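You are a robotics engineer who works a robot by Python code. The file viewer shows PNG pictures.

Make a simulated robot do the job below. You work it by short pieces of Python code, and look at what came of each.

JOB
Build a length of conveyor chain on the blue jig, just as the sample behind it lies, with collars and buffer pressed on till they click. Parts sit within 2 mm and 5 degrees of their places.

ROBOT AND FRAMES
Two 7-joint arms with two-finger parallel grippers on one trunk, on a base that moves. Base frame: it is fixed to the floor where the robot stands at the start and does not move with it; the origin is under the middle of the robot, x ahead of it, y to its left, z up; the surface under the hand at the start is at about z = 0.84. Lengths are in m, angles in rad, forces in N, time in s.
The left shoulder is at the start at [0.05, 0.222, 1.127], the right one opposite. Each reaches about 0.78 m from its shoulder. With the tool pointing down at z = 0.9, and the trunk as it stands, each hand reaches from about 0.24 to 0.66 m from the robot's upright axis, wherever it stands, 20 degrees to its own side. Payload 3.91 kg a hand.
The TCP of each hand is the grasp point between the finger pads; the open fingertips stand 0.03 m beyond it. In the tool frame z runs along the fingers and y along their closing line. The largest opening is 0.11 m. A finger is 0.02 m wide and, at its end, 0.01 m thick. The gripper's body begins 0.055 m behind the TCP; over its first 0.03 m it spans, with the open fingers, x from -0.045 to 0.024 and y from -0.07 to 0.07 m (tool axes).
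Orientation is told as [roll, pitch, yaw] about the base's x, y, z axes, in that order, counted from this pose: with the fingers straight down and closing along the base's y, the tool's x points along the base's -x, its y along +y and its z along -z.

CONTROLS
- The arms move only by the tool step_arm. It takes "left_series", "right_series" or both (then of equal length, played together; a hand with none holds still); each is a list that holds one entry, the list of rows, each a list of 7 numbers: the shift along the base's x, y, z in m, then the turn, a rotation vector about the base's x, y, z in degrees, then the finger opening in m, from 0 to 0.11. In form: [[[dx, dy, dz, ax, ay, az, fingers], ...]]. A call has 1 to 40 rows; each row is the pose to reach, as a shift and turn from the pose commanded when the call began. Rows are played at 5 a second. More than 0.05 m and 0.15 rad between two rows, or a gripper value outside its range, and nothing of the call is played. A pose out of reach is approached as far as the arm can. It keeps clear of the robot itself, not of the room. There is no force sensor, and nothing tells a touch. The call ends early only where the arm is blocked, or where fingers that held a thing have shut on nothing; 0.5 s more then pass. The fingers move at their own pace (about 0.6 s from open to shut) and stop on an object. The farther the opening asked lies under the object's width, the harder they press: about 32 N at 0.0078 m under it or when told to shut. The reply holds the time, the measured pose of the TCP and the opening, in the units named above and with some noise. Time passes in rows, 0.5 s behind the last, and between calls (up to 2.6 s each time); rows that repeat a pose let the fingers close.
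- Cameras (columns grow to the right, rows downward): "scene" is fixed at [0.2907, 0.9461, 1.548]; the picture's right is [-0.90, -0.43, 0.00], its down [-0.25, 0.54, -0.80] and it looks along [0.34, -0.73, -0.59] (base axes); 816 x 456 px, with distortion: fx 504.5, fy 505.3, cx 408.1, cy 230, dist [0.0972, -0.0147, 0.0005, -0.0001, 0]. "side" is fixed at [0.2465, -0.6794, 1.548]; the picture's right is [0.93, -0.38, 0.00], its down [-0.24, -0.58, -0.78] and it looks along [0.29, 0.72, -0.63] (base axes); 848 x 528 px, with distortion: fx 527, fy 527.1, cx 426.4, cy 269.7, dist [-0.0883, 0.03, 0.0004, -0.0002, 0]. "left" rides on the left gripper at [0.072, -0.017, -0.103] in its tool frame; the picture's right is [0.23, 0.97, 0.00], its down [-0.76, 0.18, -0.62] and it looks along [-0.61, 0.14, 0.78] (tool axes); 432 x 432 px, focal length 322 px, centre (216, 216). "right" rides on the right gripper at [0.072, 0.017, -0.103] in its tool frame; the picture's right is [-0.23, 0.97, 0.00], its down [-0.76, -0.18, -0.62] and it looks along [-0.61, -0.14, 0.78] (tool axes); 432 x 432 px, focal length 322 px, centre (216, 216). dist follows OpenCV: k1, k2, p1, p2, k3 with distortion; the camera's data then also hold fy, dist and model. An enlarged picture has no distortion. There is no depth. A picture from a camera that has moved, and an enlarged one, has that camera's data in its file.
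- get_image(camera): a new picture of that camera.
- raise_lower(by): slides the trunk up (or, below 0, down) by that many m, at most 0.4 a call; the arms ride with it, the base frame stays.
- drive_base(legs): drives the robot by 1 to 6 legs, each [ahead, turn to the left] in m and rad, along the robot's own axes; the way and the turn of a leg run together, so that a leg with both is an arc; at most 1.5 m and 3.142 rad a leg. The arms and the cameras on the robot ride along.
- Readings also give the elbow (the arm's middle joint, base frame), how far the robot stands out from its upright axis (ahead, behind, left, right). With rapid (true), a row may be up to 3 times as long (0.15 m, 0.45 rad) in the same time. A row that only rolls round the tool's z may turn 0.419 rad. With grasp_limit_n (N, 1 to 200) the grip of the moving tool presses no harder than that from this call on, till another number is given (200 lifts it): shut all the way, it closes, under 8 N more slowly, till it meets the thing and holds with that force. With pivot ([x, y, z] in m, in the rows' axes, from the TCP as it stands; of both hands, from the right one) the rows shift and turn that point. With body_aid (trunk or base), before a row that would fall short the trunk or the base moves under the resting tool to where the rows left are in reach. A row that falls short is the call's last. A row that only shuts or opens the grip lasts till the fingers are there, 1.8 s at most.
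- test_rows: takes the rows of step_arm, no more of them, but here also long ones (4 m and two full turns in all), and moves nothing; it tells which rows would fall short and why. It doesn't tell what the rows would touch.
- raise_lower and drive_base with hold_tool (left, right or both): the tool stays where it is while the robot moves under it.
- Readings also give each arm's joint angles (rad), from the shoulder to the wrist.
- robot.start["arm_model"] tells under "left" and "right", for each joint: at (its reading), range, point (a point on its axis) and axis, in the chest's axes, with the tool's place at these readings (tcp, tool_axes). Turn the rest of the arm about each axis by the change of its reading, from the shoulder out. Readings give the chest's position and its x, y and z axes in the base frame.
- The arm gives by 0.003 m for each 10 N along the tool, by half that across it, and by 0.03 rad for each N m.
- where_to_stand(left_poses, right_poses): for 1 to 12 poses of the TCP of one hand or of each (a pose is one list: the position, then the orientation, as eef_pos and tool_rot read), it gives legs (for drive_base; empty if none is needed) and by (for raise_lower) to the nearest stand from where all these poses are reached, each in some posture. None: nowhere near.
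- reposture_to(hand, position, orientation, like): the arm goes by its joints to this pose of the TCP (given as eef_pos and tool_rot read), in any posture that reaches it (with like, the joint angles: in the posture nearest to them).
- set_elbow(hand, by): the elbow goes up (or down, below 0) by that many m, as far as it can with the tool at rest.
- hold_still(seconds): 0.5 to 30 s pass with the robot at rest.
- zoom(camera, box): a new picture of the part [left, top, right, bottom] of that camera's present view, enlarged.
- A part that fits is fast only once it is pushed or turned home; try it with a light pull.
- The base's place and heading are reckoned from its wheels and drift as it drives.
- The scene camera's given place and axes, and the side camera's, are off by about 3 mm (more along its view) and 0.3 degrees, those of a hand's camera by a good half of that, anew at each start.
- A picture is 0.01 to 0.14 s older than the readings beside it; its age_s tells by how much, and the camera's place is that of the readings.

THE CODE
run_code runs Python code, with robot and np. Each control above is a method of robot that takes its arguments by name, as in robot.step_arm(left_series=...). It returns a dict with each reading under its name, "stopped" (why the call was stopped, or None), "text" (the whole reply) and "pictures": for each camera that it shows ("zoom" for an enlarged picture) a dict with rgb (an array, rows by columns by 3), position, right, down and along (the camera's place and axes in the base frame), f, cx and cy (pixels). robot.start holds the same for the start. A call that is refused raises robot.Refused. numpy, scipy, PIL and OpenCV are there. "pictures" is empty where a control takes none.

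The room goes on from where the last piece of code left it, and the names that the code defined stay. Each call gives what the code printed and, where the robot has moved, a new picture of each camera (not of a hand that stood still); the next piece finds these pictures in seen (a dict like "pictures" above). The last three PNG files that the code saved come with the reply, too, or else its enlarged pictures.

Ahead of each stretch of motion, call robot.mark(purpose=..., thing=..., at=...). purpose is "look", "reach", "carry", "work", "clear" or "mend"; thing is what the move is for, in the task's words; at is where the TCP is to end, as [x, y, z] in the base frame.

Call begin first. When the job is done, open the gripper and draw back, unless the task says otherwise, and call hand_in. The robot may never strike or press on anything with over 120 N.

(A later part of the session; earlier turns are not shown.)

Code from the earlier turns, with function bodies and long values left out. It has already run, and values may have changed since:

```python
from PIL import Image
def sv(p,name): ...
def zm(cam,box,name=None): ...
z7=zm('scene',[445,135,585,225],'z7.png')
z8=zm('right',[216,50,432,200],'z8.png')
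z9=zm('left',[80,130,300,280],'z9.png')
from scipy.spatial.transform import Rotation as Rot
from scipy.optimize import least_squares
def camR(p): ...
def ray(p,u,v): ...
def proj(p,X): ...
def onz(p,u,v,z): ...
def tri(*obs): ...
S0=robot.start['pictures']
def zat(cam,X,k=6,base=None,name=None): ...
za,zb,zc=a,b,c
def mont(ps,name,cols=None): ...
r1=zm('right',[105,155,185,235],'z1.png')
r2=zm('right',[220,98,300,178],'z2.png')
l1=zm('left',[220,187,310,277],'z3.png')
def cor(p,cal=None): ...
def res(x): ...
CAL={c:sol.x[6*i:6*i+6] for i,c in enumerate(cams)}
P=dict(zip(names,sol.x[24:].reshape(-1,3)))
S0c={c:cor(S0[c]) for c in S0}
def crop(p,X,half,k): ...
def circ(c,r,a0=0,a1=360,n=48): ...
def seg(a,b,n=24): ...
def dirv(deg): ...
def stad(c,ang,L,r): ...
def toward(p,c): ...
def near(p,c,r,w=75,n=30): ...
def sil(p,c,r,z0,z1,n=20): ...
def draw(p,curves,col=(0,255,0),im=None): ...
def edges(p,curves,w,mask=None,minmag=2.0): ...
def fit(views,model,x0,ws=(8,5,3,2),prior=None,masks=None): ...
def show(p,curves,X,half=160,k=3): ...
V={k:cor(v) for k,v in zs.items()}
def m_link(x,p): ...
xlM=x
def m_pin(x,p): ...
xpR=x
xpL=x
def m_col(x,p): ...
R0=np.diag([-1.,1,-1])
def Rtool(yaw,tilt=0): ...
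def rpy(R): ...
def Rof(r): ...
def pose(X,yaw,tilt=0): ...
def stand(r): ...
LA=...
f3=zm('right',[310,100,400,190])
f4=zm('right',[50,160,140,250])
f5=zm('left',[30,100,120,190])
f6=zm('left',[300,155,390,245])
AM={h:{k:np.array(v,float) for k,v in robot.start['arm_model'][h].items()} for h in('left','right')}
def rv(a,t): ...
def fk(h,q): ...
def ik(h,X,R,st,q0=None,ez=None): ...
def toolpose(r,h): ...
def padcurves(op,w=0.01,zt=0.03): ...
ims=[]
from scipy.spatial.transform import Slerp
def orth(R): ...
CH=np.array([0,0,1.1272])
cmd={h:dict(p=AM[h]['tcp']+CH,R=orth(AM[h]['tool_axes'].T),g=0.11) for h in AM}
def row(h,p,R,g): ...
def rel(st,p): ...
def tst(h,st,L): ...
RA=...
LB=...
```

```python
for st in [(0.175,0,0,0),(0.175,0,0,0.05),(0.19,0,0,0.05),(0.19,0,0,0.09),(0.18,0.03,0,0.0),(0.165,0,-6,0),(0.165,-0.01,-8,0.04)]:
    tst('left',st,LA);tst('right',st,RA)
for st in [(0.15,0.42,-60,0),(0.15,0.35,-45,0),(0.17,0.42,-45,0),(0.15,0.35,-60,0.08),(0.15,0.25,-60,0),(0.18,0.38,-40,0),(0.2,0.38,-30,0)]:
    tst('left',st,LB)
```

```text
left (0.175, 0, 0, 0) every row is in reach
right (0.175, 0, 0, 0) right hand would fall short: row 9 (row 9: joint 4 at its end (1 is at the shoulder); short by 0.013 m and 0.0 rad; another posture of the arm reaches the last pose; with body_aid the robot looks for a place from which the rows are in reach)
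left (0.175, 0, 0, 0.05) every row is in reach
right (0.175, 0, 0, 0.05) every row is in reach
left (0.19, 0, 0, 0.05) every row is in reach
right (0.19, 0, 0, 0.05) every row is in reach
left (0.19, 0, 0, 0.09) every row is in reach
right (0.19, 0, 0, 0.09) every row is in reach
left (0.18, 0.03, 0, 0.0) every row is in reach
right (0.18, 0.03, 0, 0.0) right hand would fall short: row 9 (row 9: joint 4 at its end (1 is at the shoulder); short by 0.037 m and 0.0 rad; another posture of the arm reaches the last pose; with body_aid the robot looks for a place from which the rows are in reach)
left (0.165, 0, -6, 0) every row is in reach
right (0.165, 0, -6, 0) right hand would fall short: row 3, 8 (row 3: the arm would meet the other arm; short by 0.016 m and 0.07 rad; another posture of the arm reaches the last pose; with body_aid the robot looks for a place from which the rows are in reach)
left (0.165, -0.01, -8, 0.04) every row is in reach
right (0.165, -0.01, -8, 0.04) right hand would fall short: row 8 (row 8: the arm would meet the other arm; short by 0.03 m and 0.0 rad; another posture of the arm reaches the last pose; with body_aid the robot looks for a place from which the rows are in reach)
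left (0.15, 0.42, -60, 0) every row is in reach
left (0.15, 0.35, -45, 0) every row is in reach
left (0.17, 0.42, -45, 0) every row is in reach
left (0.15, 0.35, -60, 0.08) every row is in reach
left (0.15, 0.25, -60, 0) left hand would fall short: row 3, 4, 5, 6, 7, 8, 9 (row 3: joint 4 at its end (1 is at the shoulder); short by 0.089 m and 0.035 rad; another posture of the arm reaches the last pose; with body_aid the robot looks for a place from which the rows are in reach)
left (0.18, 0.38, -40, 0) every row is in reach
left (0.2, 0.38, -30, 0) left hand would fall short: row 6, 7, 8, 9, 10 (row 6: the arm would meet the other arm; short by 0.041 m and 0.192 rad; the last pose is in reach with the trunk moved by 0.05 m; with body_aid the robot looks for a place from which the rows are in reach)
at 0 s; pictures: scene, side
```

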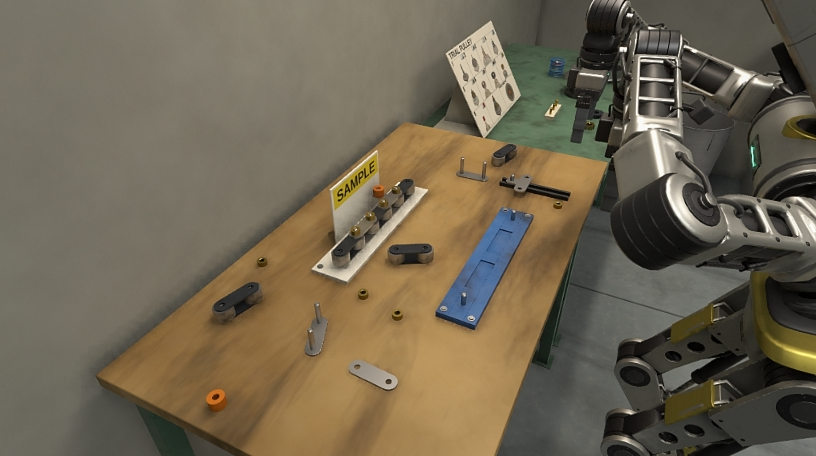

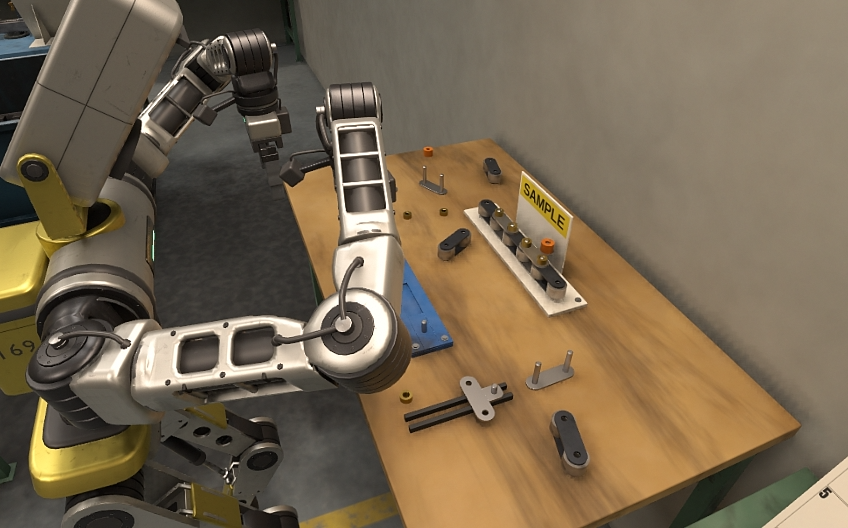

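```python
L_=0.0628;RP=0.0149
def rect(c,ang,l,w,m=0.002):
    c=np.array(c,float);d=dirv(ang);n=dirv(ang+90)
    return [seg(c+s*n*w/2-d*(l/2-m),c+s*n*w/2+d*(l/2-m),40) for s in(1,-1)]+[seg(c+s*d*l/2-n*(w/2-m),c+s*d*l/2+n*(w/2-m),20) for s in(1,-1)]
def m_jig(x,p):
    c=x[:3];ang,l,w,zt=x[3:];d=dirv(ang)
    cs=rect(c+d*L_,ang,l,w)+rect(c-d*L_,ang,l,w)
    for s in(1,-1):
        h=c+s*d*2.5*L_;cs+=[circ([*h[:2],zt],.0034)]+sil(p,h,.005,h[2]+.006,zt-.003,10)
    return cs
vj=[V['scene','jL'],V['scene','jR'],cor(z8),cor(z9),cor(r2),cor(l1)]
xj,e=fit(vj,m_jig,[.5031,.110,.8543,89,.0935,.0306,.8801],ws=(3,2,1.5));print('jig',xj,e)
def M_link(c,ang,p): return m_link(np.r_[c,ang,L_,RP,.0053,.0188,.0045,.0277],p)
def M_pin(c,ang,p): return m_pin(np.r_[c,ang,L_,RP,.005,.0034,c[2]+.049],p)
def M_plate(c,ang,p): c=np.array(c);return stad(c,ang,L_,RP)+[circ(c+s*dirv(ang)*L_/2,.0053) for s in(1,-1)]
def M_col(c,p): return m_col(np.r_[c,.0105,.006,.011],p)
def M_buf(c,p): return m_col(np.r_[c,.0133,.006,.020],p)
W={}
W['lM']=xlM[:4];W['pR']=xpR[:4];W['pL']=xpL[:4]
W['lR'],e=fit([V['side','lR'],cor(z7)],lambda x,p:M_link(x[:3],x[3],p),[*(P['lR1']+P['lR2'])/2,73.8],ws=(4,2));print(e)
W['lL'],e=fit([V['scene','lL'],cor(zb)],lambda x,p:M_link(x[:3],x[3],p),[*(P['lL1']+P['lL2'])/2,75],ws=(4,2));print(e)
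W['lug'],e=fit([V['scene','lug'],V['side','lug'],cor(r1)],lambda x,p:M_plate(x[:3],x[3],p),[*(P['lug1']+P['lug2'])/2,89],ws=(4,2));print(e)
W['plate'],e=fit([V['scene','plate']],lambda x,p:M_plate(x[:3],x[3],p),[.5884,.4795,.845,-3.7],ws=(4,2),prior=np.array([1,1,1e-5,100]));print(e)
for n,vs in dict(colR=[V['side','colR'],cor(z7)],colA=[V['scene','colA'],cor(za)],colB=[V['scene','colB'],cor(za),cor(l1)]).items():
    W[n],e=fit(vs,M_col,P[n],ws=(4,2));print(e)
W['colF'],e=fit([V['scene','colF']],M_col,[.9451,.3248,.852],ws=(4,2),prior=np.array([1,1,1e-5]));print(e)
W['buf'],e=fit([V['scene','buf'],cor(zb)],M_buf,P['buf']+[0,0,.0007],ws=(3,2));print(e)
for n in W: print(n,W[n])
c1=cor(r1);zl=W['lug'][2]
for u,v in [(173,198),(276,179),(209,268),(306,250),(288,277),(255,283)]: print('tab',onz(c1,u,v,zl)-W['lug'][:3])
for u,v in [(231,322),(257,319),(310,308),(336,305),(90,0),(121,0),(182,0),(213,0)]: print('rail',onz(c1,u,v,zl-.004)-W['lug'][:3])
print('lugpin',P['lugp']-W['lug'][:3])
Image.fromarray(show(vj[0],m_jig(xj,vj[0]),xj[:3]+[0,.09,0],160,3)).save('z1.png')
Image.fromarray(show(V['side','lug'],M_plate(W['lug'][:3],W['lug'][3],None),W['lug'][:3]+[.01,0,0],190,2.5)).save('z2.png')
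Image.fromarray(show(V['scene','plate'],M_plate(W['plate'][:3],W['plate'][3],None),W['plate'][:3],190,2.5)).save('z3.png')
```

```text
jig [ 0.5028  0.11    0.8544 88.8967  0.0948  0.032   0.8807] (0.25, 1092)
(0.23, 581)
(0.17, 561)
(0.22, 607)
(0.24, 208)
(0.18, 271)
(0.27, 266)
(0.22, 412)
(0.05, 136)
(0.28, 250)
lM [ 0.6621  0.1755  0.873  29.268 ]
pR [ 0.662  -0.2192  0.8453  1.2007]
pL [  0.7239   0.447    0.8447 113.4036]
lR [ 0.6123 -0.3467  0.8735 73.853 ]
lL [ 0.9001  0.4477  0.8729 74.8309]
lug [ 0.5213 -0.2189  0.8575 88.9595]
plate [ 0.5887  0.4793  0.845  -3.686 ]
colR [ 0.4192 -0.1667  0.8524]
colA [0.6989 0.3192 0.852 ]
colB [0.6119 0.3401 0.8519]
colF [0.9454 0.3246 0.852 ]
buf [0.7851 0.6295 0.8608]
tab [ 0.0149 -0.0137  0.    ]
tab [0.0153 0.0136 0.    ]
tab [ 0.0376 -0.0128  0.    ]
tab [0.0378 0.0137 0.    ]
tab [0.045  0.0062 0.    ]
tab [ 0.0449 -0.0028  0.    ]
rail [ 0.0586 -0.0154 -0.004 ]
rail [ 0.0592 -0.0082 -0.004 ]
rail [ 0.0588  0.0069 -0.004 ]
rail [ 0.0594  0.0141 -0.004 ]
rail [-0.0398 -0.0134 -0.004 ]
rail [-0.0382 -0.0063 -0.004 ]
rail [-0.0349  0.0076 -0.004 ]
rail [-0.0333  0.0147 -0.004 ]
lugpin [ 0.031  -0.0003  0.0166]
at 0 s; pictures: z1.png, z2.png, z3.png
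```

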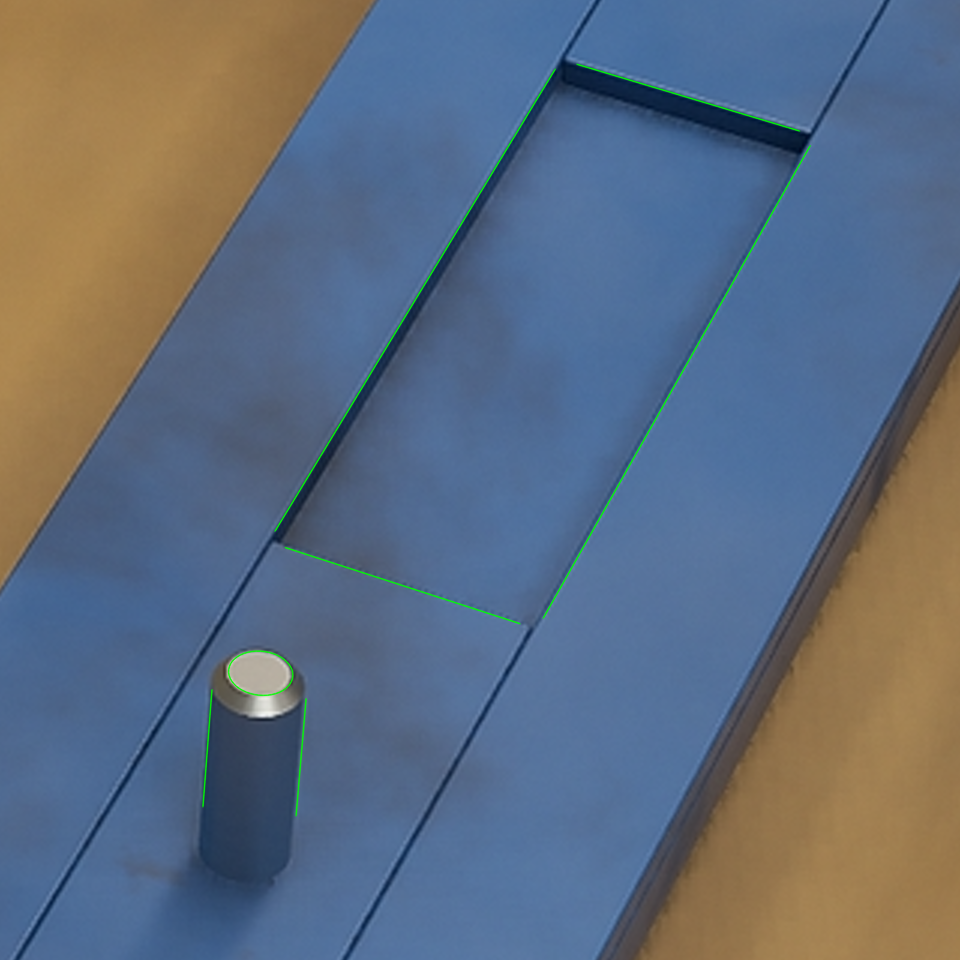

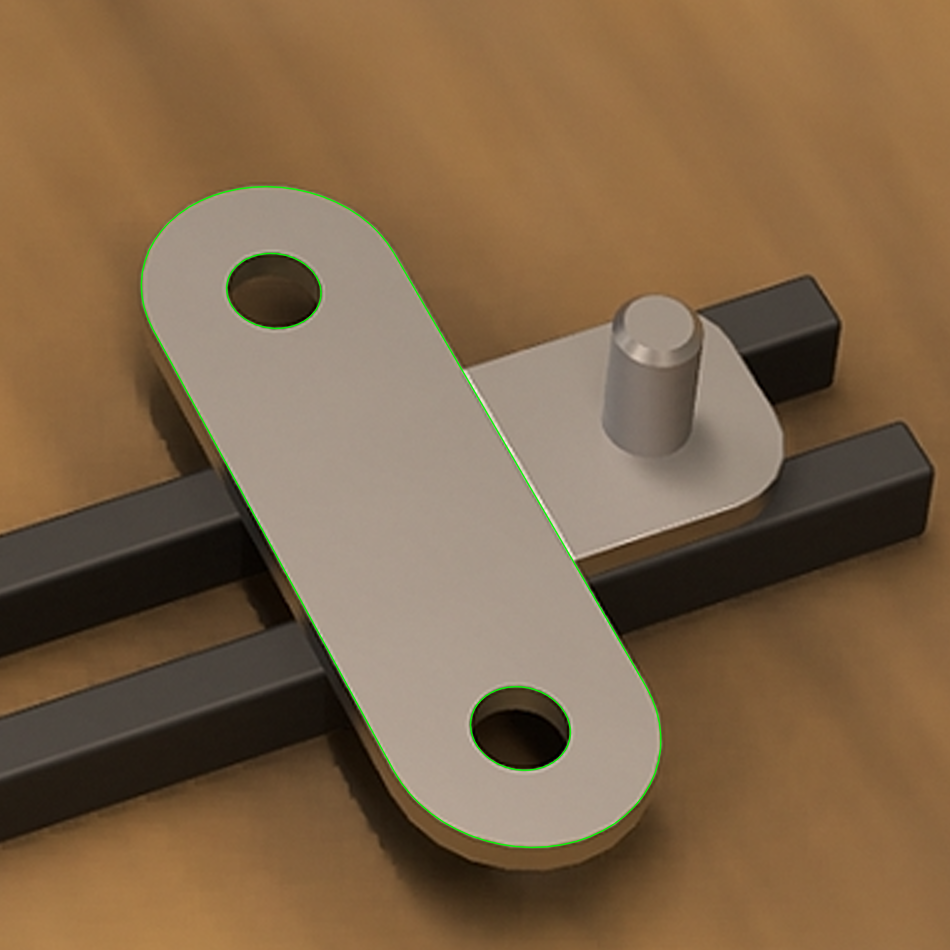

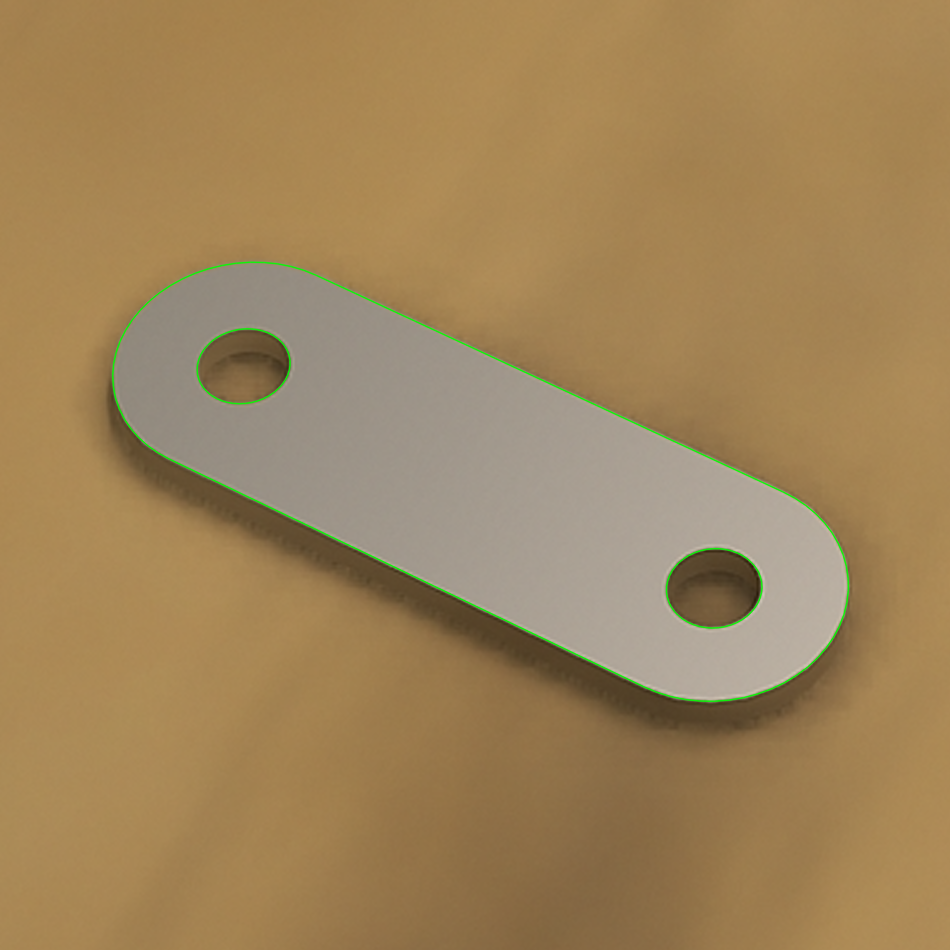

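```python
robot.mark(purpose='reach',thing='pin plates of the chain',at=[0.662,-0.219,0.90])
r=robot.drive_base(legs=[[0.18,0.0]]);print(r['text'])
r=robot.raise_lower(by=0.05);print(r['text']);last=r
```

```text
time_s: 1.8
left_eef_pos: [0.4822, 0.1605, 1.1304]
left_tool_rot: [-0.002, 0.001, 0.001]
left_opening: 0.11
left_joint angles: [2.04, 0.822, -1.358, 2.11, 2.154, -1.855, 1.41]
left_elbow: [0.4234, 0.4272, 1.2302]
right_eef_pos: [0.5747, -0.0874, 1.1172]
right_tool_rot: [-0.002, 0.001, 0.0]
right_opening: 0.1102
right_joint angles: [1.752, 0.459, -1.189, 1.728, -1.318, 1.993, -1.787]
right_elbow: [0.4988, -0.3369, 1.1834]
trunk travel left (down, up): [-0.369, 0.113]
robot x, y, heading: [0.182, -0.0012, -0.002]
stands out: [0.439, 0.293, 0.491, 0.404]
chest position: [0.1806, -0.0011, 1.1265]
chest axes: [[1.0, 0.0008, -0.0004], [-0.0008, 1.0, 0.0], [0.0004, 0.0, 1.0]]
time_s: 3.0
left_eef_pos: [0.4835, 0.1609, 1.1793]
left_tool_rot: [-0.002, 0.001, 0.003]
left_opening: 0.11
left_joint angles: [2.042, 0.822, -1.361, 2.11, 2.154, -1.854, 1.408]
left_elbow: [0.4229, 0.426, 1.2806]
right_eef_pos: [0.5763, -0.0868, 1.1657]
right_tool_rot: [-0.002, 0.002, 0.0]
right_opening: 0.1102
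right_joint angles: [1.751, 0.459, -1.189, 1.726, -1.318, 1.995, -1.787]
right_elbow: [0.5025, -0.334, 1.23]
trunk travel left (down, up): [-0.419, 0.063]
robot x, y, heading: [0.1837, 0.002, 0.002]
stands out: [0.439, 0.293, 0.491, 0.404]
chest position: [0.1817, -0.0001, 1.1757]
chest axes: [[1.0, 0.0008, -0.0002], [-0.0008, 1.0, 0.0], [0.0002, 0.0, 1.0]]
at 3 s; pictures: scene, right, left, side
```

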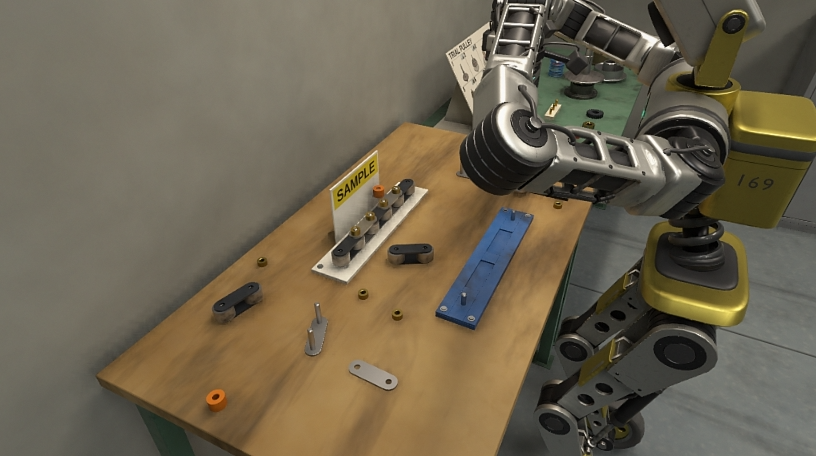

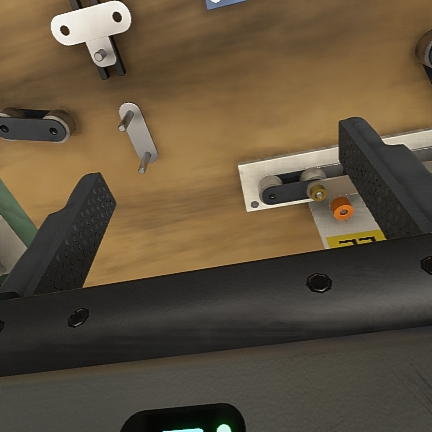

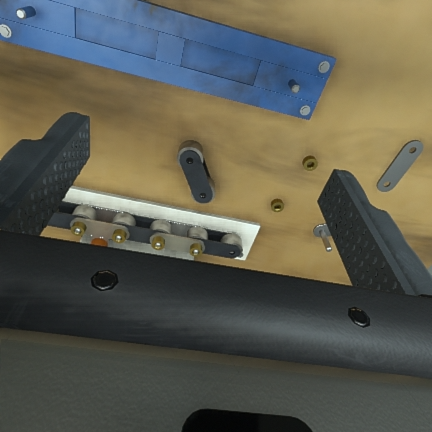

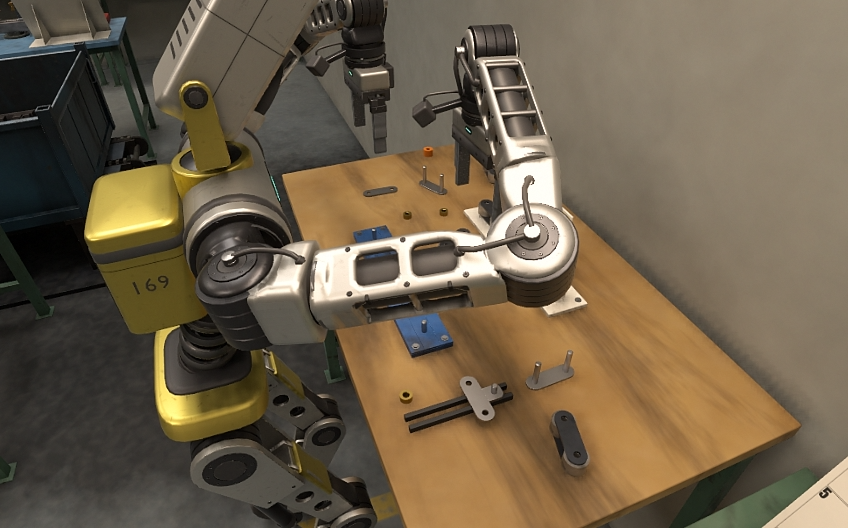

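```python
def camR(p):
    if '_R' in p and p['_Rk'] is p['right']: return p['_R']
    R=orth(np.array([p['right'],p['down'],p['along']],float)); p['_R']=R;p['_Rk']=p['right']; return R
NOM={}
for h,s in(('left',1),('right',-1)):
    NOM[h]=(np.array([0.0721,-s*0.01675,-0.1033]),orth(np.array([[s*.2266,.974,0],[-.7616,s*.1772,-.6233],[-.6071,s*.1413,.782]])))
def intool(p):
    q=dict(p);q['position']=NOM[p['cam']][0];q['right'],q['down'],q['along']=NOM[p['cam']][1];return q
def toolof(p):
    t,Rc=NOM[p['cam']];R=camR(p).T@Rc;return np.array(p['position'])-R@t,R
def img(h):
    p=robot.get_image(camera=h)['pictures'][h];p['cam']=h;return p
def zfit(cam,pts,base,marg=6,kmax=6):
    uv=proj(base,np.vstack(pts));H,Wd=base['rgb'].shape[:2]
    lo=np.clip(uv.min(0)-marg,0,[Wd,H]);hi=np.clip(uv.max(0)+marg,0,[Wd,H]);c=(lo+hi)/2
    k=max(1,min(kmax,Wd/(hi[0]-lo[0]+1e-6),H/(hi[1]-lo[1]+1e-6)));w,h=Wd/k/2,H/k/2
    u=min(max(c[0],w),Wd-w);v=min(max(c[1],h),H-h)
    p=zm(cam,[int(round(u-w)),int(round(v-h)),int(round(u+w)),int(round(v+h))]);p['cam']=cam;return p
def model_of(n):
    if n[0]=='l' and n!='lug': return lambda x,p:M_link(x[:3],x[3],p)
    if n in('pR','pL'): return lambda x,p:M_pin(x[:3],x[3],p)
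    if n in('lug','plate'): return lambda x,p:M_plate(x[:3],x[3],p)
    if n=='buf': return M_buf
    if n=='jig': return lambda x,p:m_jig(np.r_[x[:4],.0948,.032,x[2]+.0263],p)
    return M_col
W['jig']=xj[:4]
H1={}
for h,ns in(('left',['lM','colA','colB','plate','jig']),('right',['lug','pR','lR'])):
    b=img(h);print(h,toolof(b)[0],rpy(toolof(b)[1]))
    for n in ns:
        m=model_of(n);p=zfit(h,m(W[n],cor(b)),cor(b));H1[h,n]=p
        pr=np.array([1,1,1e-5,100])[:len(W[n])]
        x,e=fit([cor(p)],m,W[n],ws=(12,8,5,3,2),prior=pr);print(' ',n,(x-W[n])*np.array([1e3,1e3,1e3,1])[:len(x)],e)
ps=zat('side',W['plate'][:3],base=S0c['side']);x,e=fit([V['scene','plate'],cor(ps)],model_of('plate'),W['plate'],ws=(4,2));print('plate',x,e)
FO={'right':[(f3,[.01,.0551,.03],(137,98)),(f3,[-.01,.0551,.03],(137,288)),(f4,[.01,-.0551,.03],(672-432,57)),(f4,[-.01,-.0551,.03],(753-432,209))],
    'left':[(f5,[.01,-.055,.03],(287,508-432)),(f5,[-.01,-.055,.03],(289.5,701-432)),(f6,[.01,.055,.03],(596-432,497-432)),(f6,[-.01,.055,.03],(513.5-432,655-432))]}
for h in FO:
    def rr(x):
        cal={h:np.r_[x[:3],CAL[h][3:]]}
        return np.concatenate([proj(cor(intool(p),cal),[X[0]*x[3],X[1],X[2]])[0]-uv for p,X,uv in FO[h]])
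    s=least_squares(rr,[0,0,0,1.]);print(h,s.x[:3]*1000,s.x[3],s.fun,CAL[h][:3]*1000)
```

```text
left [0.483  0.1598 1.1797] [-0.0006  0.0013  0.0015]
  lM [ 3.5167 -2.0818  0.0009 -0.1755] (0.24, 276)
  colA [ 3.7511 -1.9393 -0.    ] (0.24, 142)
  colB [ 3.4857 -1.6314 -0.0001] (0.21, 141)
  plate [ 3.3346 -1.8814  0.0001 -0.0285] (0.01, 208)
  jig [ 2.776  -1.829   0.0009 -0.0529] (0.25, 379)
right [ 0.5763 -0.0876  1.1672] [-0.0008  0.0003 -0.0015]
  lug [ 3.3657 -2.5893  0.0008 -0.0961] (0.27, 208)
  pR [ 3.639  -2.93    0.     -0.0749] (0.24, 337)
  lR [ 3.4105 -2.9185  0.0008 -0.0638] (0.25, 267)
plate [ 0.5887  0.4792  0.8449 -3.6762] (0.2, 404)
right [-0.3771 -1.6002 -0.5137] 0.9658065212574433 [ 0.7077  1.9502 -0.1543  0.8491 -0.1786 -2.321  -0.4865 -0.7813] [-1.0112 -0.806  -1.5726]
left [ 0.8319 -0.7122  3.1436] 0.9580879829730485 [-0.0025  0.3863 -0.331   1.2303  0.3479 -0.2978 -0.0054 -1.5067] [ 0.0943 -0.3513  1.223 ]
at 3 s; pictures: 127_zoom.png, 128_zoom.png, 129_zoom.png
```

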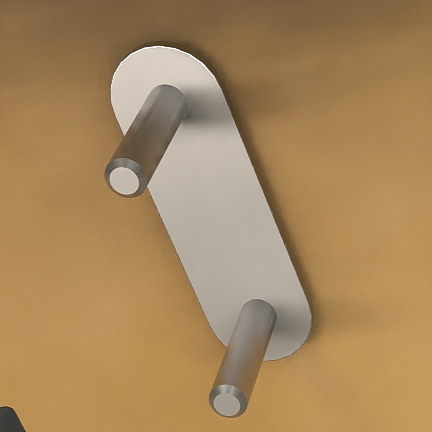

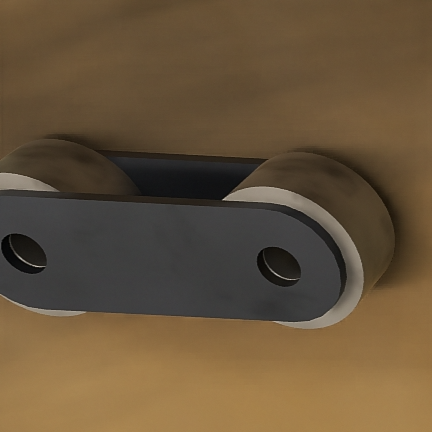

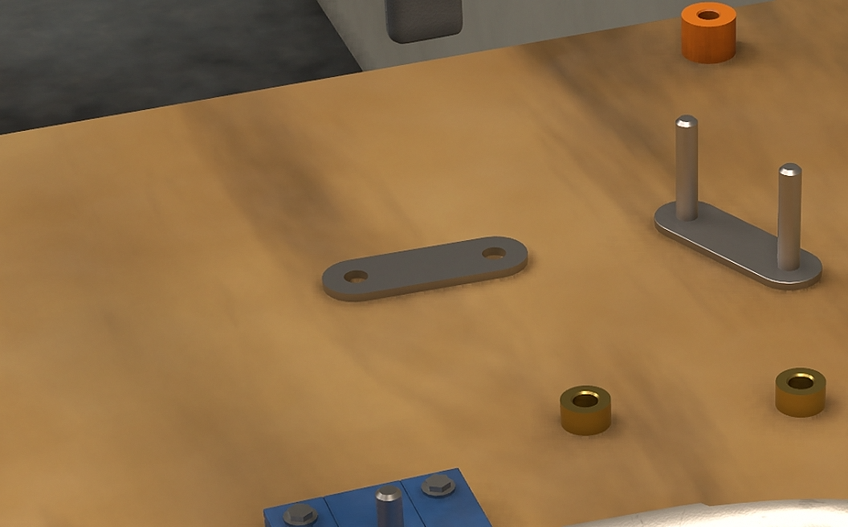

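```python
OFF=np.array([0.003,-0.0022,0])
def dense(h,wps,blend=0.04):
    # wps: list of (pos,R,opening); corners are rounded
    P_=[cmd[h]['p']]+[np.array(w[0],float) for w in wps];Rs=[cmd[h]['R']]+[w[1] for w in wps];G=[cmd[h]['g']]+[w[2] for w in wps]
    n=len(P_);Q=np.c_[np.array(P_),np.arange(n)];out=[Q[0]]
    ln=np.linalg.norm(np.diff(Q[:,:3],axis=0),axis=1)+1e-9;t=np.linspace(0,1,40)[1:,None]
    for i in range(1,n):
        if i<n-1:
            a=Q[i]+(Q[i-1]-Q[i])*min(.5,blend/ln[i-1]);b=Q[i]+(Q[i+1]-Q[i])*min(.5,blend/ln[i])
            out+=list(out[-1]+(a-out[-1])*t);out+=list((1-t)**2*a+2*t*(1-t)*Q[i]+t*t*b)
        else: out+=list(out[-1]+(Q[i]-out[-1])*t)
    out=np.array(out);s=np.clip(out[:,3],0,n-1);sl=Slerp(np.arange(n),Rot.from_matrix(np.array(Rs)))
    return out[:,:3],s,sl,G
def plan(h,wps,v=0.04,w=0.125,blend=0.04,n=None):
    pos,s,sl,G=dense(h,wps,blend);Rr=sl(s)
    c=np.maximum(np.linalg.norm(np.diff(pos,axis=0),axis=1)/v,(Rr[1:]*Rr[:-1].inv()).magnitude()/w)+1e-9
    c=np.r_[0,np.cumsum(c)];n0=int(np.ceil(c[-1]+min(2,c[-1]*.6)));n=max(n or 0,n0,1)
    k=np.arange(n)+.5;sp=np.minimum(1,np.minimum(k,n-k)/2.);u=np.cumsum(sp)/sp.sum()*c[-1]
    si=np.clip(np.interp(u,c,s),0,s[-1])
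    return [(np.array([np.interp(ui,c,pos[:,j]) for j in range(3)]),sl(sj).as_matrix(),float(np.interp(sj,np.arange(len(G)),G))) for ui,sj in zip(u,si)]
def play(test=True,**k):
    global last
    ex={a:k.pop(a) for a in list(k) if a not in('left','right')}
    n=max(len(v) for v in k.values());k={h:v+[v[-1]]*(n-len(v)) for h,v in k.items()}
    ser={h+'_series':[[row(h,*w) for w in v]] for h,v in k.items()}
    if test:
        t=robot.test_rows(**ser)['text']
        if 'every row is in reach' not in t: raise Exception(t)
    r=robot.step_arm(**ser,**ex);last=r
    for h,v in k.items():
        if r['stopped'] is None: cmd[h]=dict(p=v[-1][0].copy(),R=v[-1][1].copy(),g=v[-1][2])
        print(h,'t',r['time_s'],'pos',r[h+'_eef_pos'],'err mm',np.round((np.array(r[h+'_eef_pos'])-v[-1][0])*1e3,1),'rot err deg',np.round(np.degrees(Rot.from_matrix(Rof(r[h+'_tool_rot'])@v[-1][1].T).as_rotvec()),2),'open',r[h+'_opening'],'q',r[h+'_joint angles'],'elbow',r[h+'_elbow'],'chest',r['chest position'][2])
    if r['stopped']: print('STOPPED',r['stopped'],r['text']); raise Exception('stopped')
    return r
def go(v=0.04,blend=0.04,**k):
    n=max(len(plan(h,w,v=v,blend=blend)) for h,w in k.items())
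    return play(**{h:plan(h,w,v=v,blend=blend,n=n) for h,w in k.items()})
def at(n,z): return np.r_[W[n][:2]+OFF[:2],z+OFF[2]]
for h in cmd: cmd[h]['p']=cmd[h]['p']+[0.1818,-0.0003,0.05]
robot.mark(purpose='reach',thing='pin plates of the chain',at=at('pR',0.90).tolist())
go(right=[(at('pR',1.0),Rtool(-75),.095),(at('pR',.938),Rtool(-88.85),.095)],left=[(at('pL',1.0),Rtool(20),.095),(at('pL',.938),Rtool(23.35),.095)]);
```

```text
right t 6.8 pos [0.6656, -0.2207, 0.9387] err mm [0.6 0.7 0.7] rot err deg [ 0.11  0.12 -0.19] open 0.095 q [1.562, 0.777, -1.717, 1.6, -1.578, 1.417, -0.764] elbow [0.4572, -0.4136, 1.1749] chest 1.1769
left t 6.8 pos [0.7252, 0.4445, 0.9376] err mm [-1.7 -0.3 -0.4] rot err deg [-0.35  0.1   0.08] open 0.0967 q [1.484, 0.86, -1.597, 0.899, 1.588, -1.464, 0.445] elbow [0.4372, 0.4329, 1.1574] chest 1.1769
at 7 s; pictures: scene, right, left, side
```

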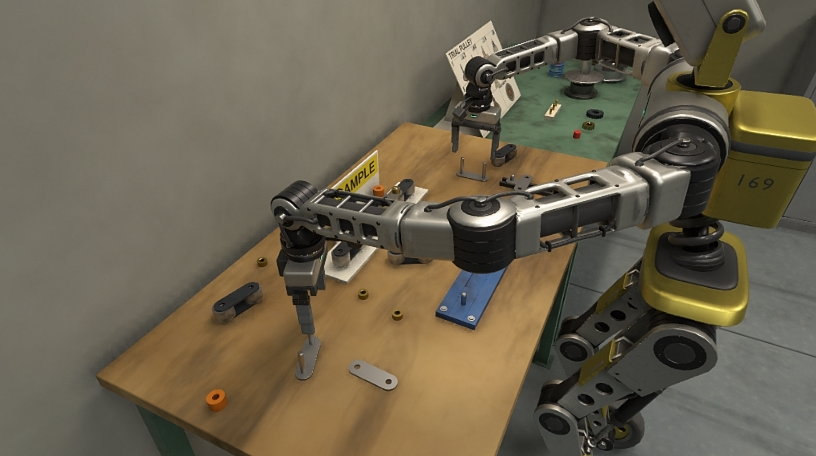

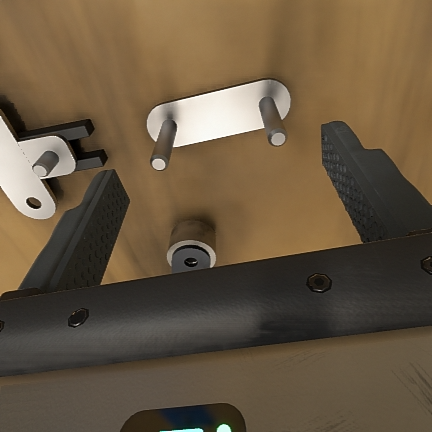

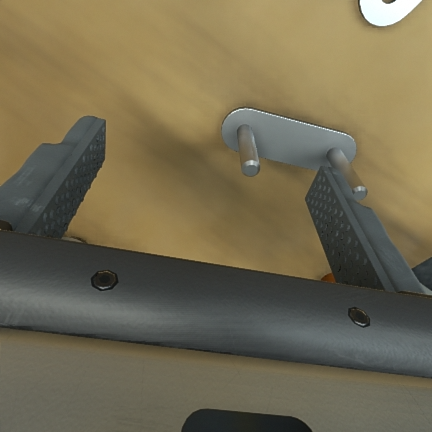

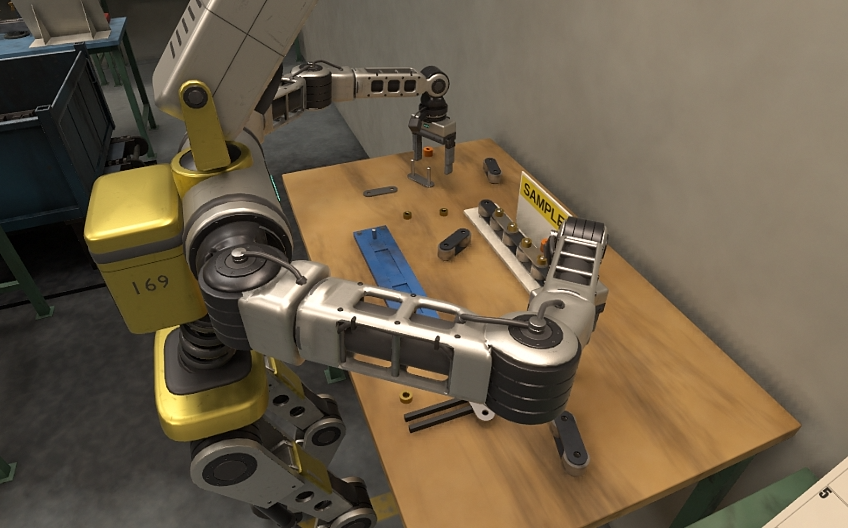

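```python
def toW(p):
    q=cor(p);q['position']=q['position']-OFF;return q
def meas_fixed(n,cams=('scene','side'),x0=None,ws=(8,5,3,2),fixz=True):
    m=model_of(n);x0=np.array(W[n] if x0 is None else x0,float);vs=[cor(zat(c,x0[:3],base=S0c[c])) for c in cams]
    x,e=fit(vs,m,x0,ws=ws,prior=np.array([1,1,1e-5 if fixz else 1,100])[:len(x0)]);return x,e,vs
bl=img('left');br=img('right')
a_=onz(toW(bl),251,169,.894);b_=onz(toW(bl),361,193,.894);print(a_,b_,np.linalg.norm(a_-b_))
x0=np.r_[(a_+b_)[:2]/2,.845,np.degrees(np.arctan2(*(b_-a_)[1::-1]))]
x,e,vs=meas_fixed('pL',x0=x0,fixz=False);print(x,e,x-W['pL']);W['pL']=x
mont([draw(v,M_pin(x[:3],x[3],v)) for v in vs],'z1.png',1)
for h,n,b in(('left','pL',bl),('right','pR',br)):
    m=model_of(n);p=zfit(h,m(W[n],toW(b)),toW(b),marg=12);H1[h,n,2]=p
    x,e=fit([toW(p)],m,W[n],ws=(12,8,5,3,2));print(' ',n,(x-W[n])*np.array([1e3,1e3,1e3,1])[:len(x)],e,toolof(b)[0],np.degrees(rpy(toolof(b)[1])))
d=[np.abs(np.asarray(seen[c]['rgb'],float)-S0[c]['rgb']).clip(0,85)*3 for c in('scene','side')];mont(d,'z2.png',1)
FZ=[]
for h,b in(('right',br),('left',bl)):
    for s in(1,-1):
        op=last[h+'_opening'];p=zfit(h,[[[.012,s*op/2,.03],[-.012,s*op/2,.03]]],cor(intool(b)),kmax=4.8);FZ.append((h,s,op,p))
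mont([f[3] for f in FZ],'z3.png',2)
```

```text
[0.7212 0.4669 0.894 ] [0.6969 0.5245 0.894 ] 0.06254308844963077
[  0.7083   0.4949   0.8447 111.8064] (0.28, 604) [-0.0156  0.048  -0.0001 -1.5971]
  pL [ 2.3363  2.2427 -1.1783  0.1878] (0.23, 314) [0.7266 0.4438 0.9366] [-0.0932  0.2213 23.5651]
  pR [-0.7676 -0.2162 -0.6464 -0.0329] (0.23, 325) [ 0.6657 -0.2204  0.9392] [ -0.1061   0.0104 -88.9873]
at 7 s; pictures: z1.png, z2.png, z3.png
```

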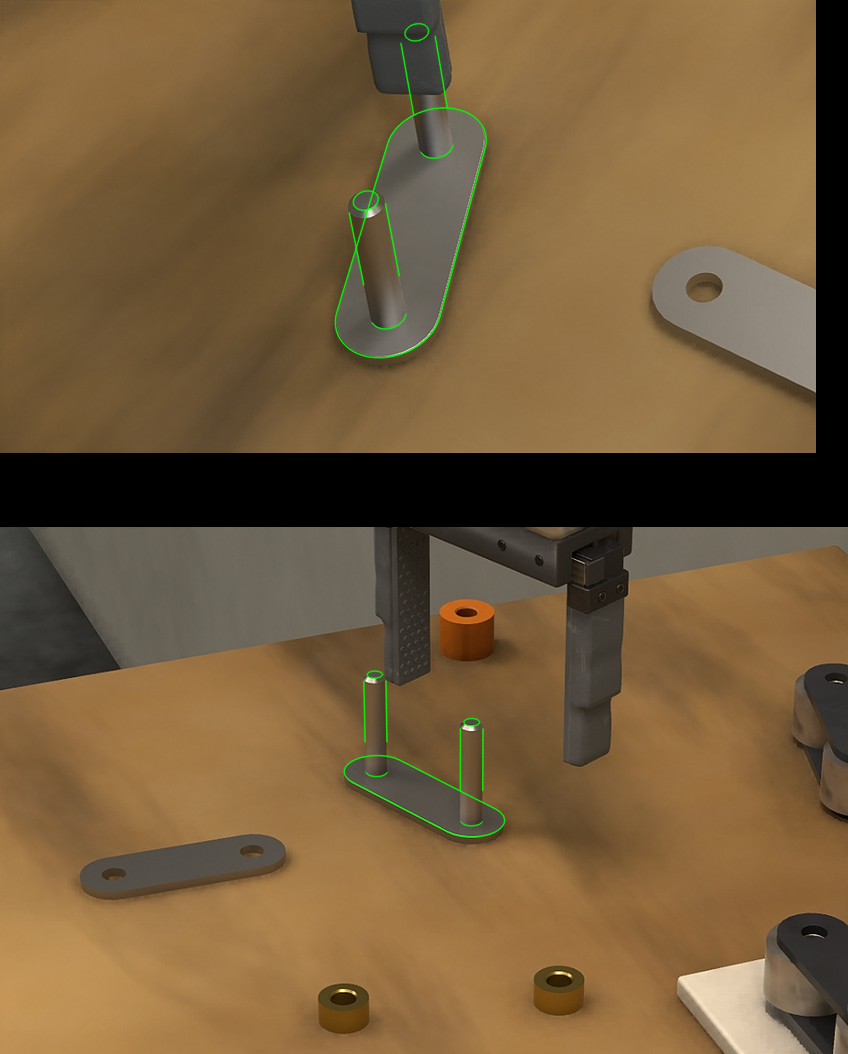

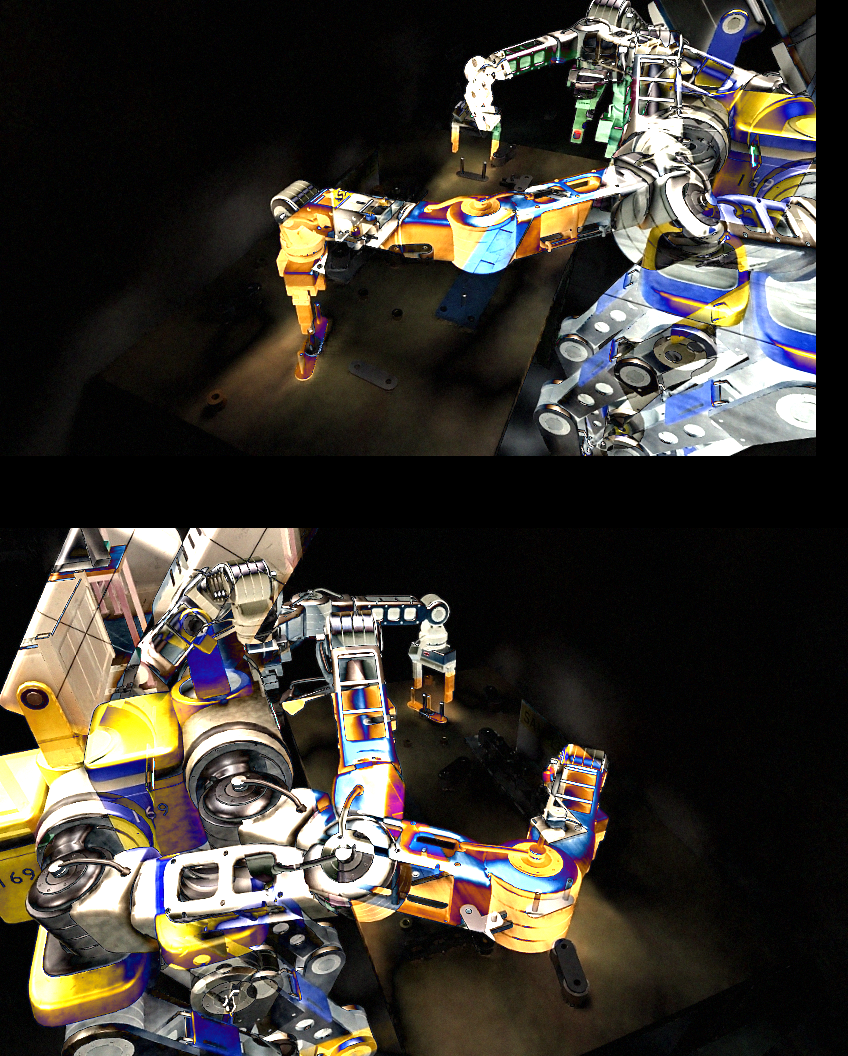

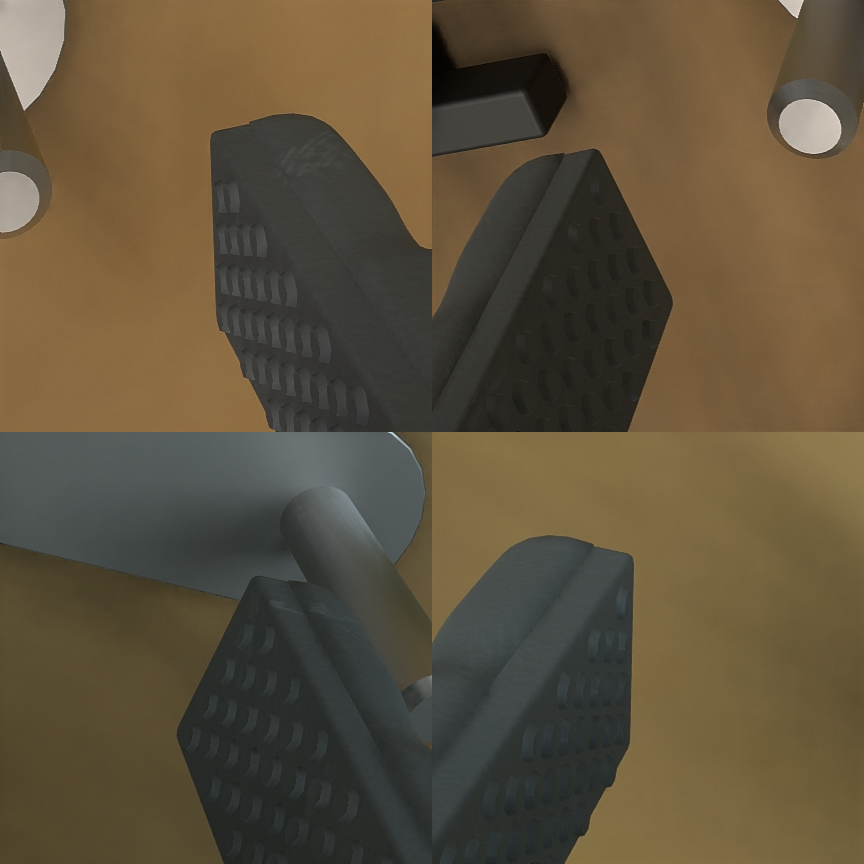

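```python
FZ+= [('right',1,.1102,f3),('right',-1,.1102,f4),('left',-1,.11,f5),('left',1,.11,f6)]
def padsil(h,s,op,w,d):
    y=s*(op/2+d);cs=[seg([-w+.0015,y,.03],[w-.0015,y,.03]),seg([w,y+s*.001,.03],[w,y+s*.003,.03],12)]
    if (h=='left')==(s==1): cs.append(seg([-w,y,.028],[-w,y,.012]))
    return cs
def fingercal(fixd=None):
    x=np.r_[0.00083,-.0007,.0031,-.0004,-.0016,-.0005,.0096,0.0 if fixd is None else fixd]
    def cal(x): return {'left':np.r_[x[:3],CAL['left'][3:]],'right':np.r_[x[3:6],CAL['right'][3:]]}
    for w in(10,6,4,3):
        E=[edges(cor(intool(p),cal(x)),padsil(h,s,op,x[6],x[7]),w) for h,s,op,p in FZ]
        def rr(x): return np.concatenate([((proj(cor(intool(p),cal(x)),cu)-e)*n).sum(1)*ok for (h,s,op,p),Ep in zip(FZ,E) for cu,(e,n,ok) in zip(padsil(h,s,op,x[6],x[7]),Ep)]+[[0 if fixd is None else (x[7]-fixd)*1e6]])
        s_=least_squares(rr,x,loss='soft_l1',x_scale=1e-3);x=s_.x
    return x,np.sqrt(np.mean(s_.fun**2))
for d in(None,0,0.0004):
    x,e=fingercal(d);print(d,x*1000,e)
# triangulate the left pad corners between the hand camera (placed by the pin plate) and the side camera
ps=cor(zat('side',[.705,.49,.91],base=S0c['side']));q=crop(ps,[.705,.49,.91],60,7);sv(q,'z1.png');qs=q
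pr_=cor(zat('scene',[.662,-.219,.91],base=S0c['scene']));qr=crop(pr_,[.662,-.219,.90],150,3);sv(qr,'z2.png')
```

```text
None [ 0.9327 -0.1797  0.0719 -0.3612 -1.1474 -3.5171  9.7885  1.0352] 0.6307476130620892
0 [ 0.9148 -0.6638  3.0126 -0.3501 -1.5909 -0.4986  9.5864  0.0001] 0.8407713517720845
0.0004 [ 0.9211 -0.4755  1.8785 -0.3564 -1.421  -1.6633  9.6639  0.4001] 0.7208759594755817
at 7 s; pictures: z1.png, z2.png
```

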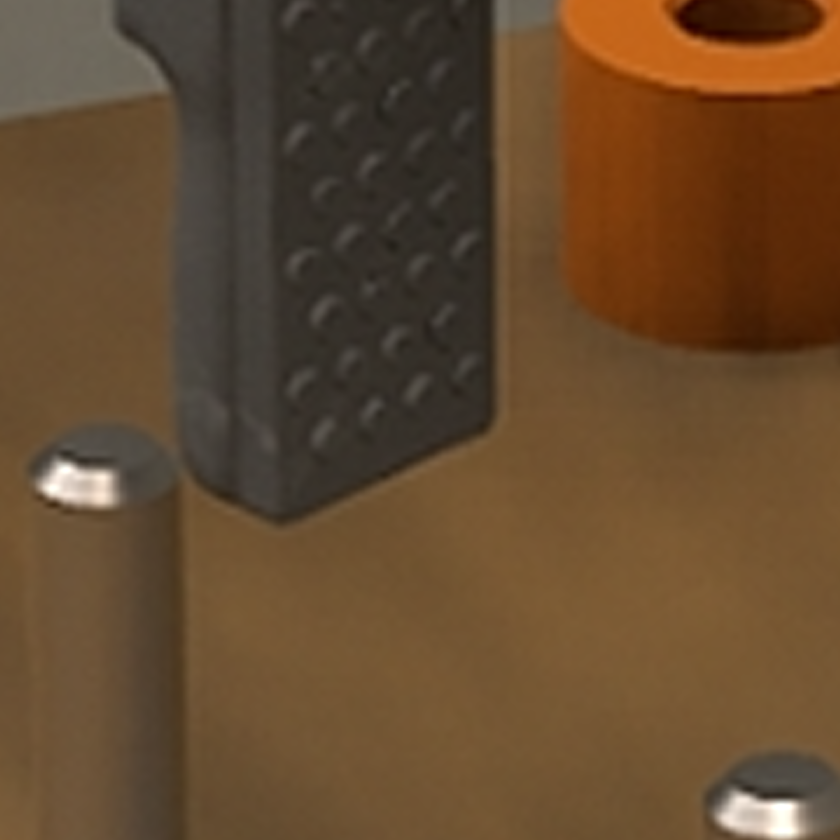

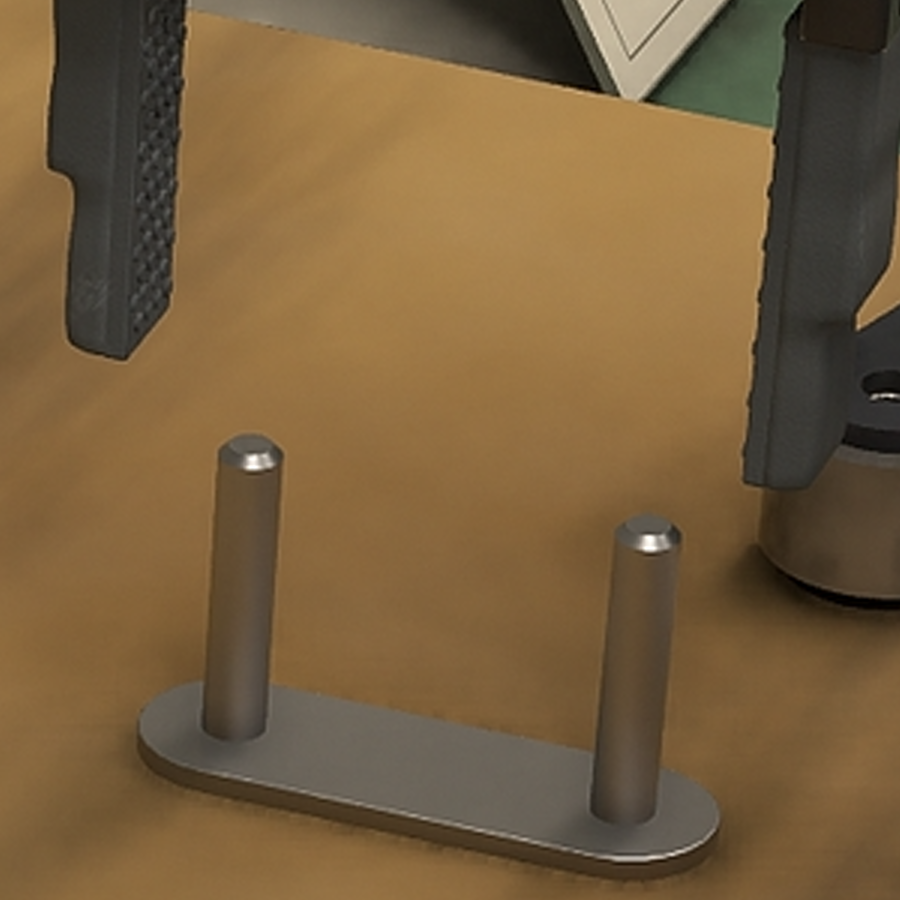

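```python
def shift(p,d,piv):
    q=dict(p);Rd=Rot.from_rotvec(d[3:6]).as_matrix();q['position']=Rd@(np.array(p['position'])-piv)+piv+d[:3]
    q['right'],q['down'],q['along']=camR(p)@Rd.T;return q
def locate(views,models,piv,ws=(12,8,5,3,2),rs=0.003,masks=None):
    # moves the (hand) camera of these views so that known things fit; returns the 6-vector
    d=np.zeros(6)
    for p in views: edges(p,[],1)
    for w in ws:
        CU=[m(shift(p,d,piv)) for p,m in zip(views,models)]
        E=[edges(shift(p,d,piv),cu,w,None if masks is None else masks[i]) for i,(p,cu) in enumerate(zip(views,CU))]
        def rr(d):
            o=[]
            for p,cs,Ep in zip(views,CU,E):
                q=shift(p,d,piv);o+=[((proj(q,cu)-e)*n).sum(1)*ok for cu,(e,n,ok) in zip(cs,Ep)]
            return np.concatenate(o+[np.tile(d[3:]/rs/3,9)])
        s_=least_squares(rr,d,loss='cauchy',f_scale=max(.5,w/5),x_scale=1e-3);d=s_.x
    f=s_.fun[s_.fun!=0];return d,(round(float(np.median(np.abs(f))),2),len(f))
for h,n,fz,pairs in(('left','pL',FZ[2],[((251.5,574-432),(qs,283,527)),((176,736-432),(qs,496,428))]),('right','pR',FZ[0],[((210.5,130),(qr,128,362)),((217.5,328),(qr,169,306))])):
    p=toW(H1[h,n,2]);piv=toolof(H1[h,n,2])[0]-OFF
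    d,e=locate([p],[lambda q:model_of(n)(W[n],q)],piv);print(h,d[:3]*1e3,np.degrees(d[3:]),e)
    pf=shift(toW(fz[3]),d,piv);Rt=Rot.from_rotvec(d[3:]).as_matrix()@toolof(H1[h,n,2])[1]
    for a_,b_ in pairs:
        X,e=tri((pf,*a_),b_);print('  corner in tool',Rt.T@(X-piv-d[:3])*1e3,e,'world',X)
```

```text
left [-2.6595 -2.3183  1.3408] [-0.0215 -0.1078 -0.1866] (0.22, 340)
  corner in tool [ 9.3762 48.0361 30.0919] [0.05, 0.05] world [0.6932 0.4839 0.9077]
  corner in tool [-10.7342  48.9484  30.8286] [0.07, 0.07] world [0.7113 0.4927 0.9069]
right [0.7431 0.1027 0.6234] [ 0.0961 -0.0191  0.0484] (0.21, 353)
  corner in tool [ 9.1166 47.0858 30.477 ] [0.4, 0.4] world [ 0.7103 -0.208   0.9093]
  corner in tool [-12.2448  47.8113  31.3558] [0.05, 0.05] world [ 0.7115 -0.2294  0.9084]
at 7 s; pictures: none, as the robot has not moved
```

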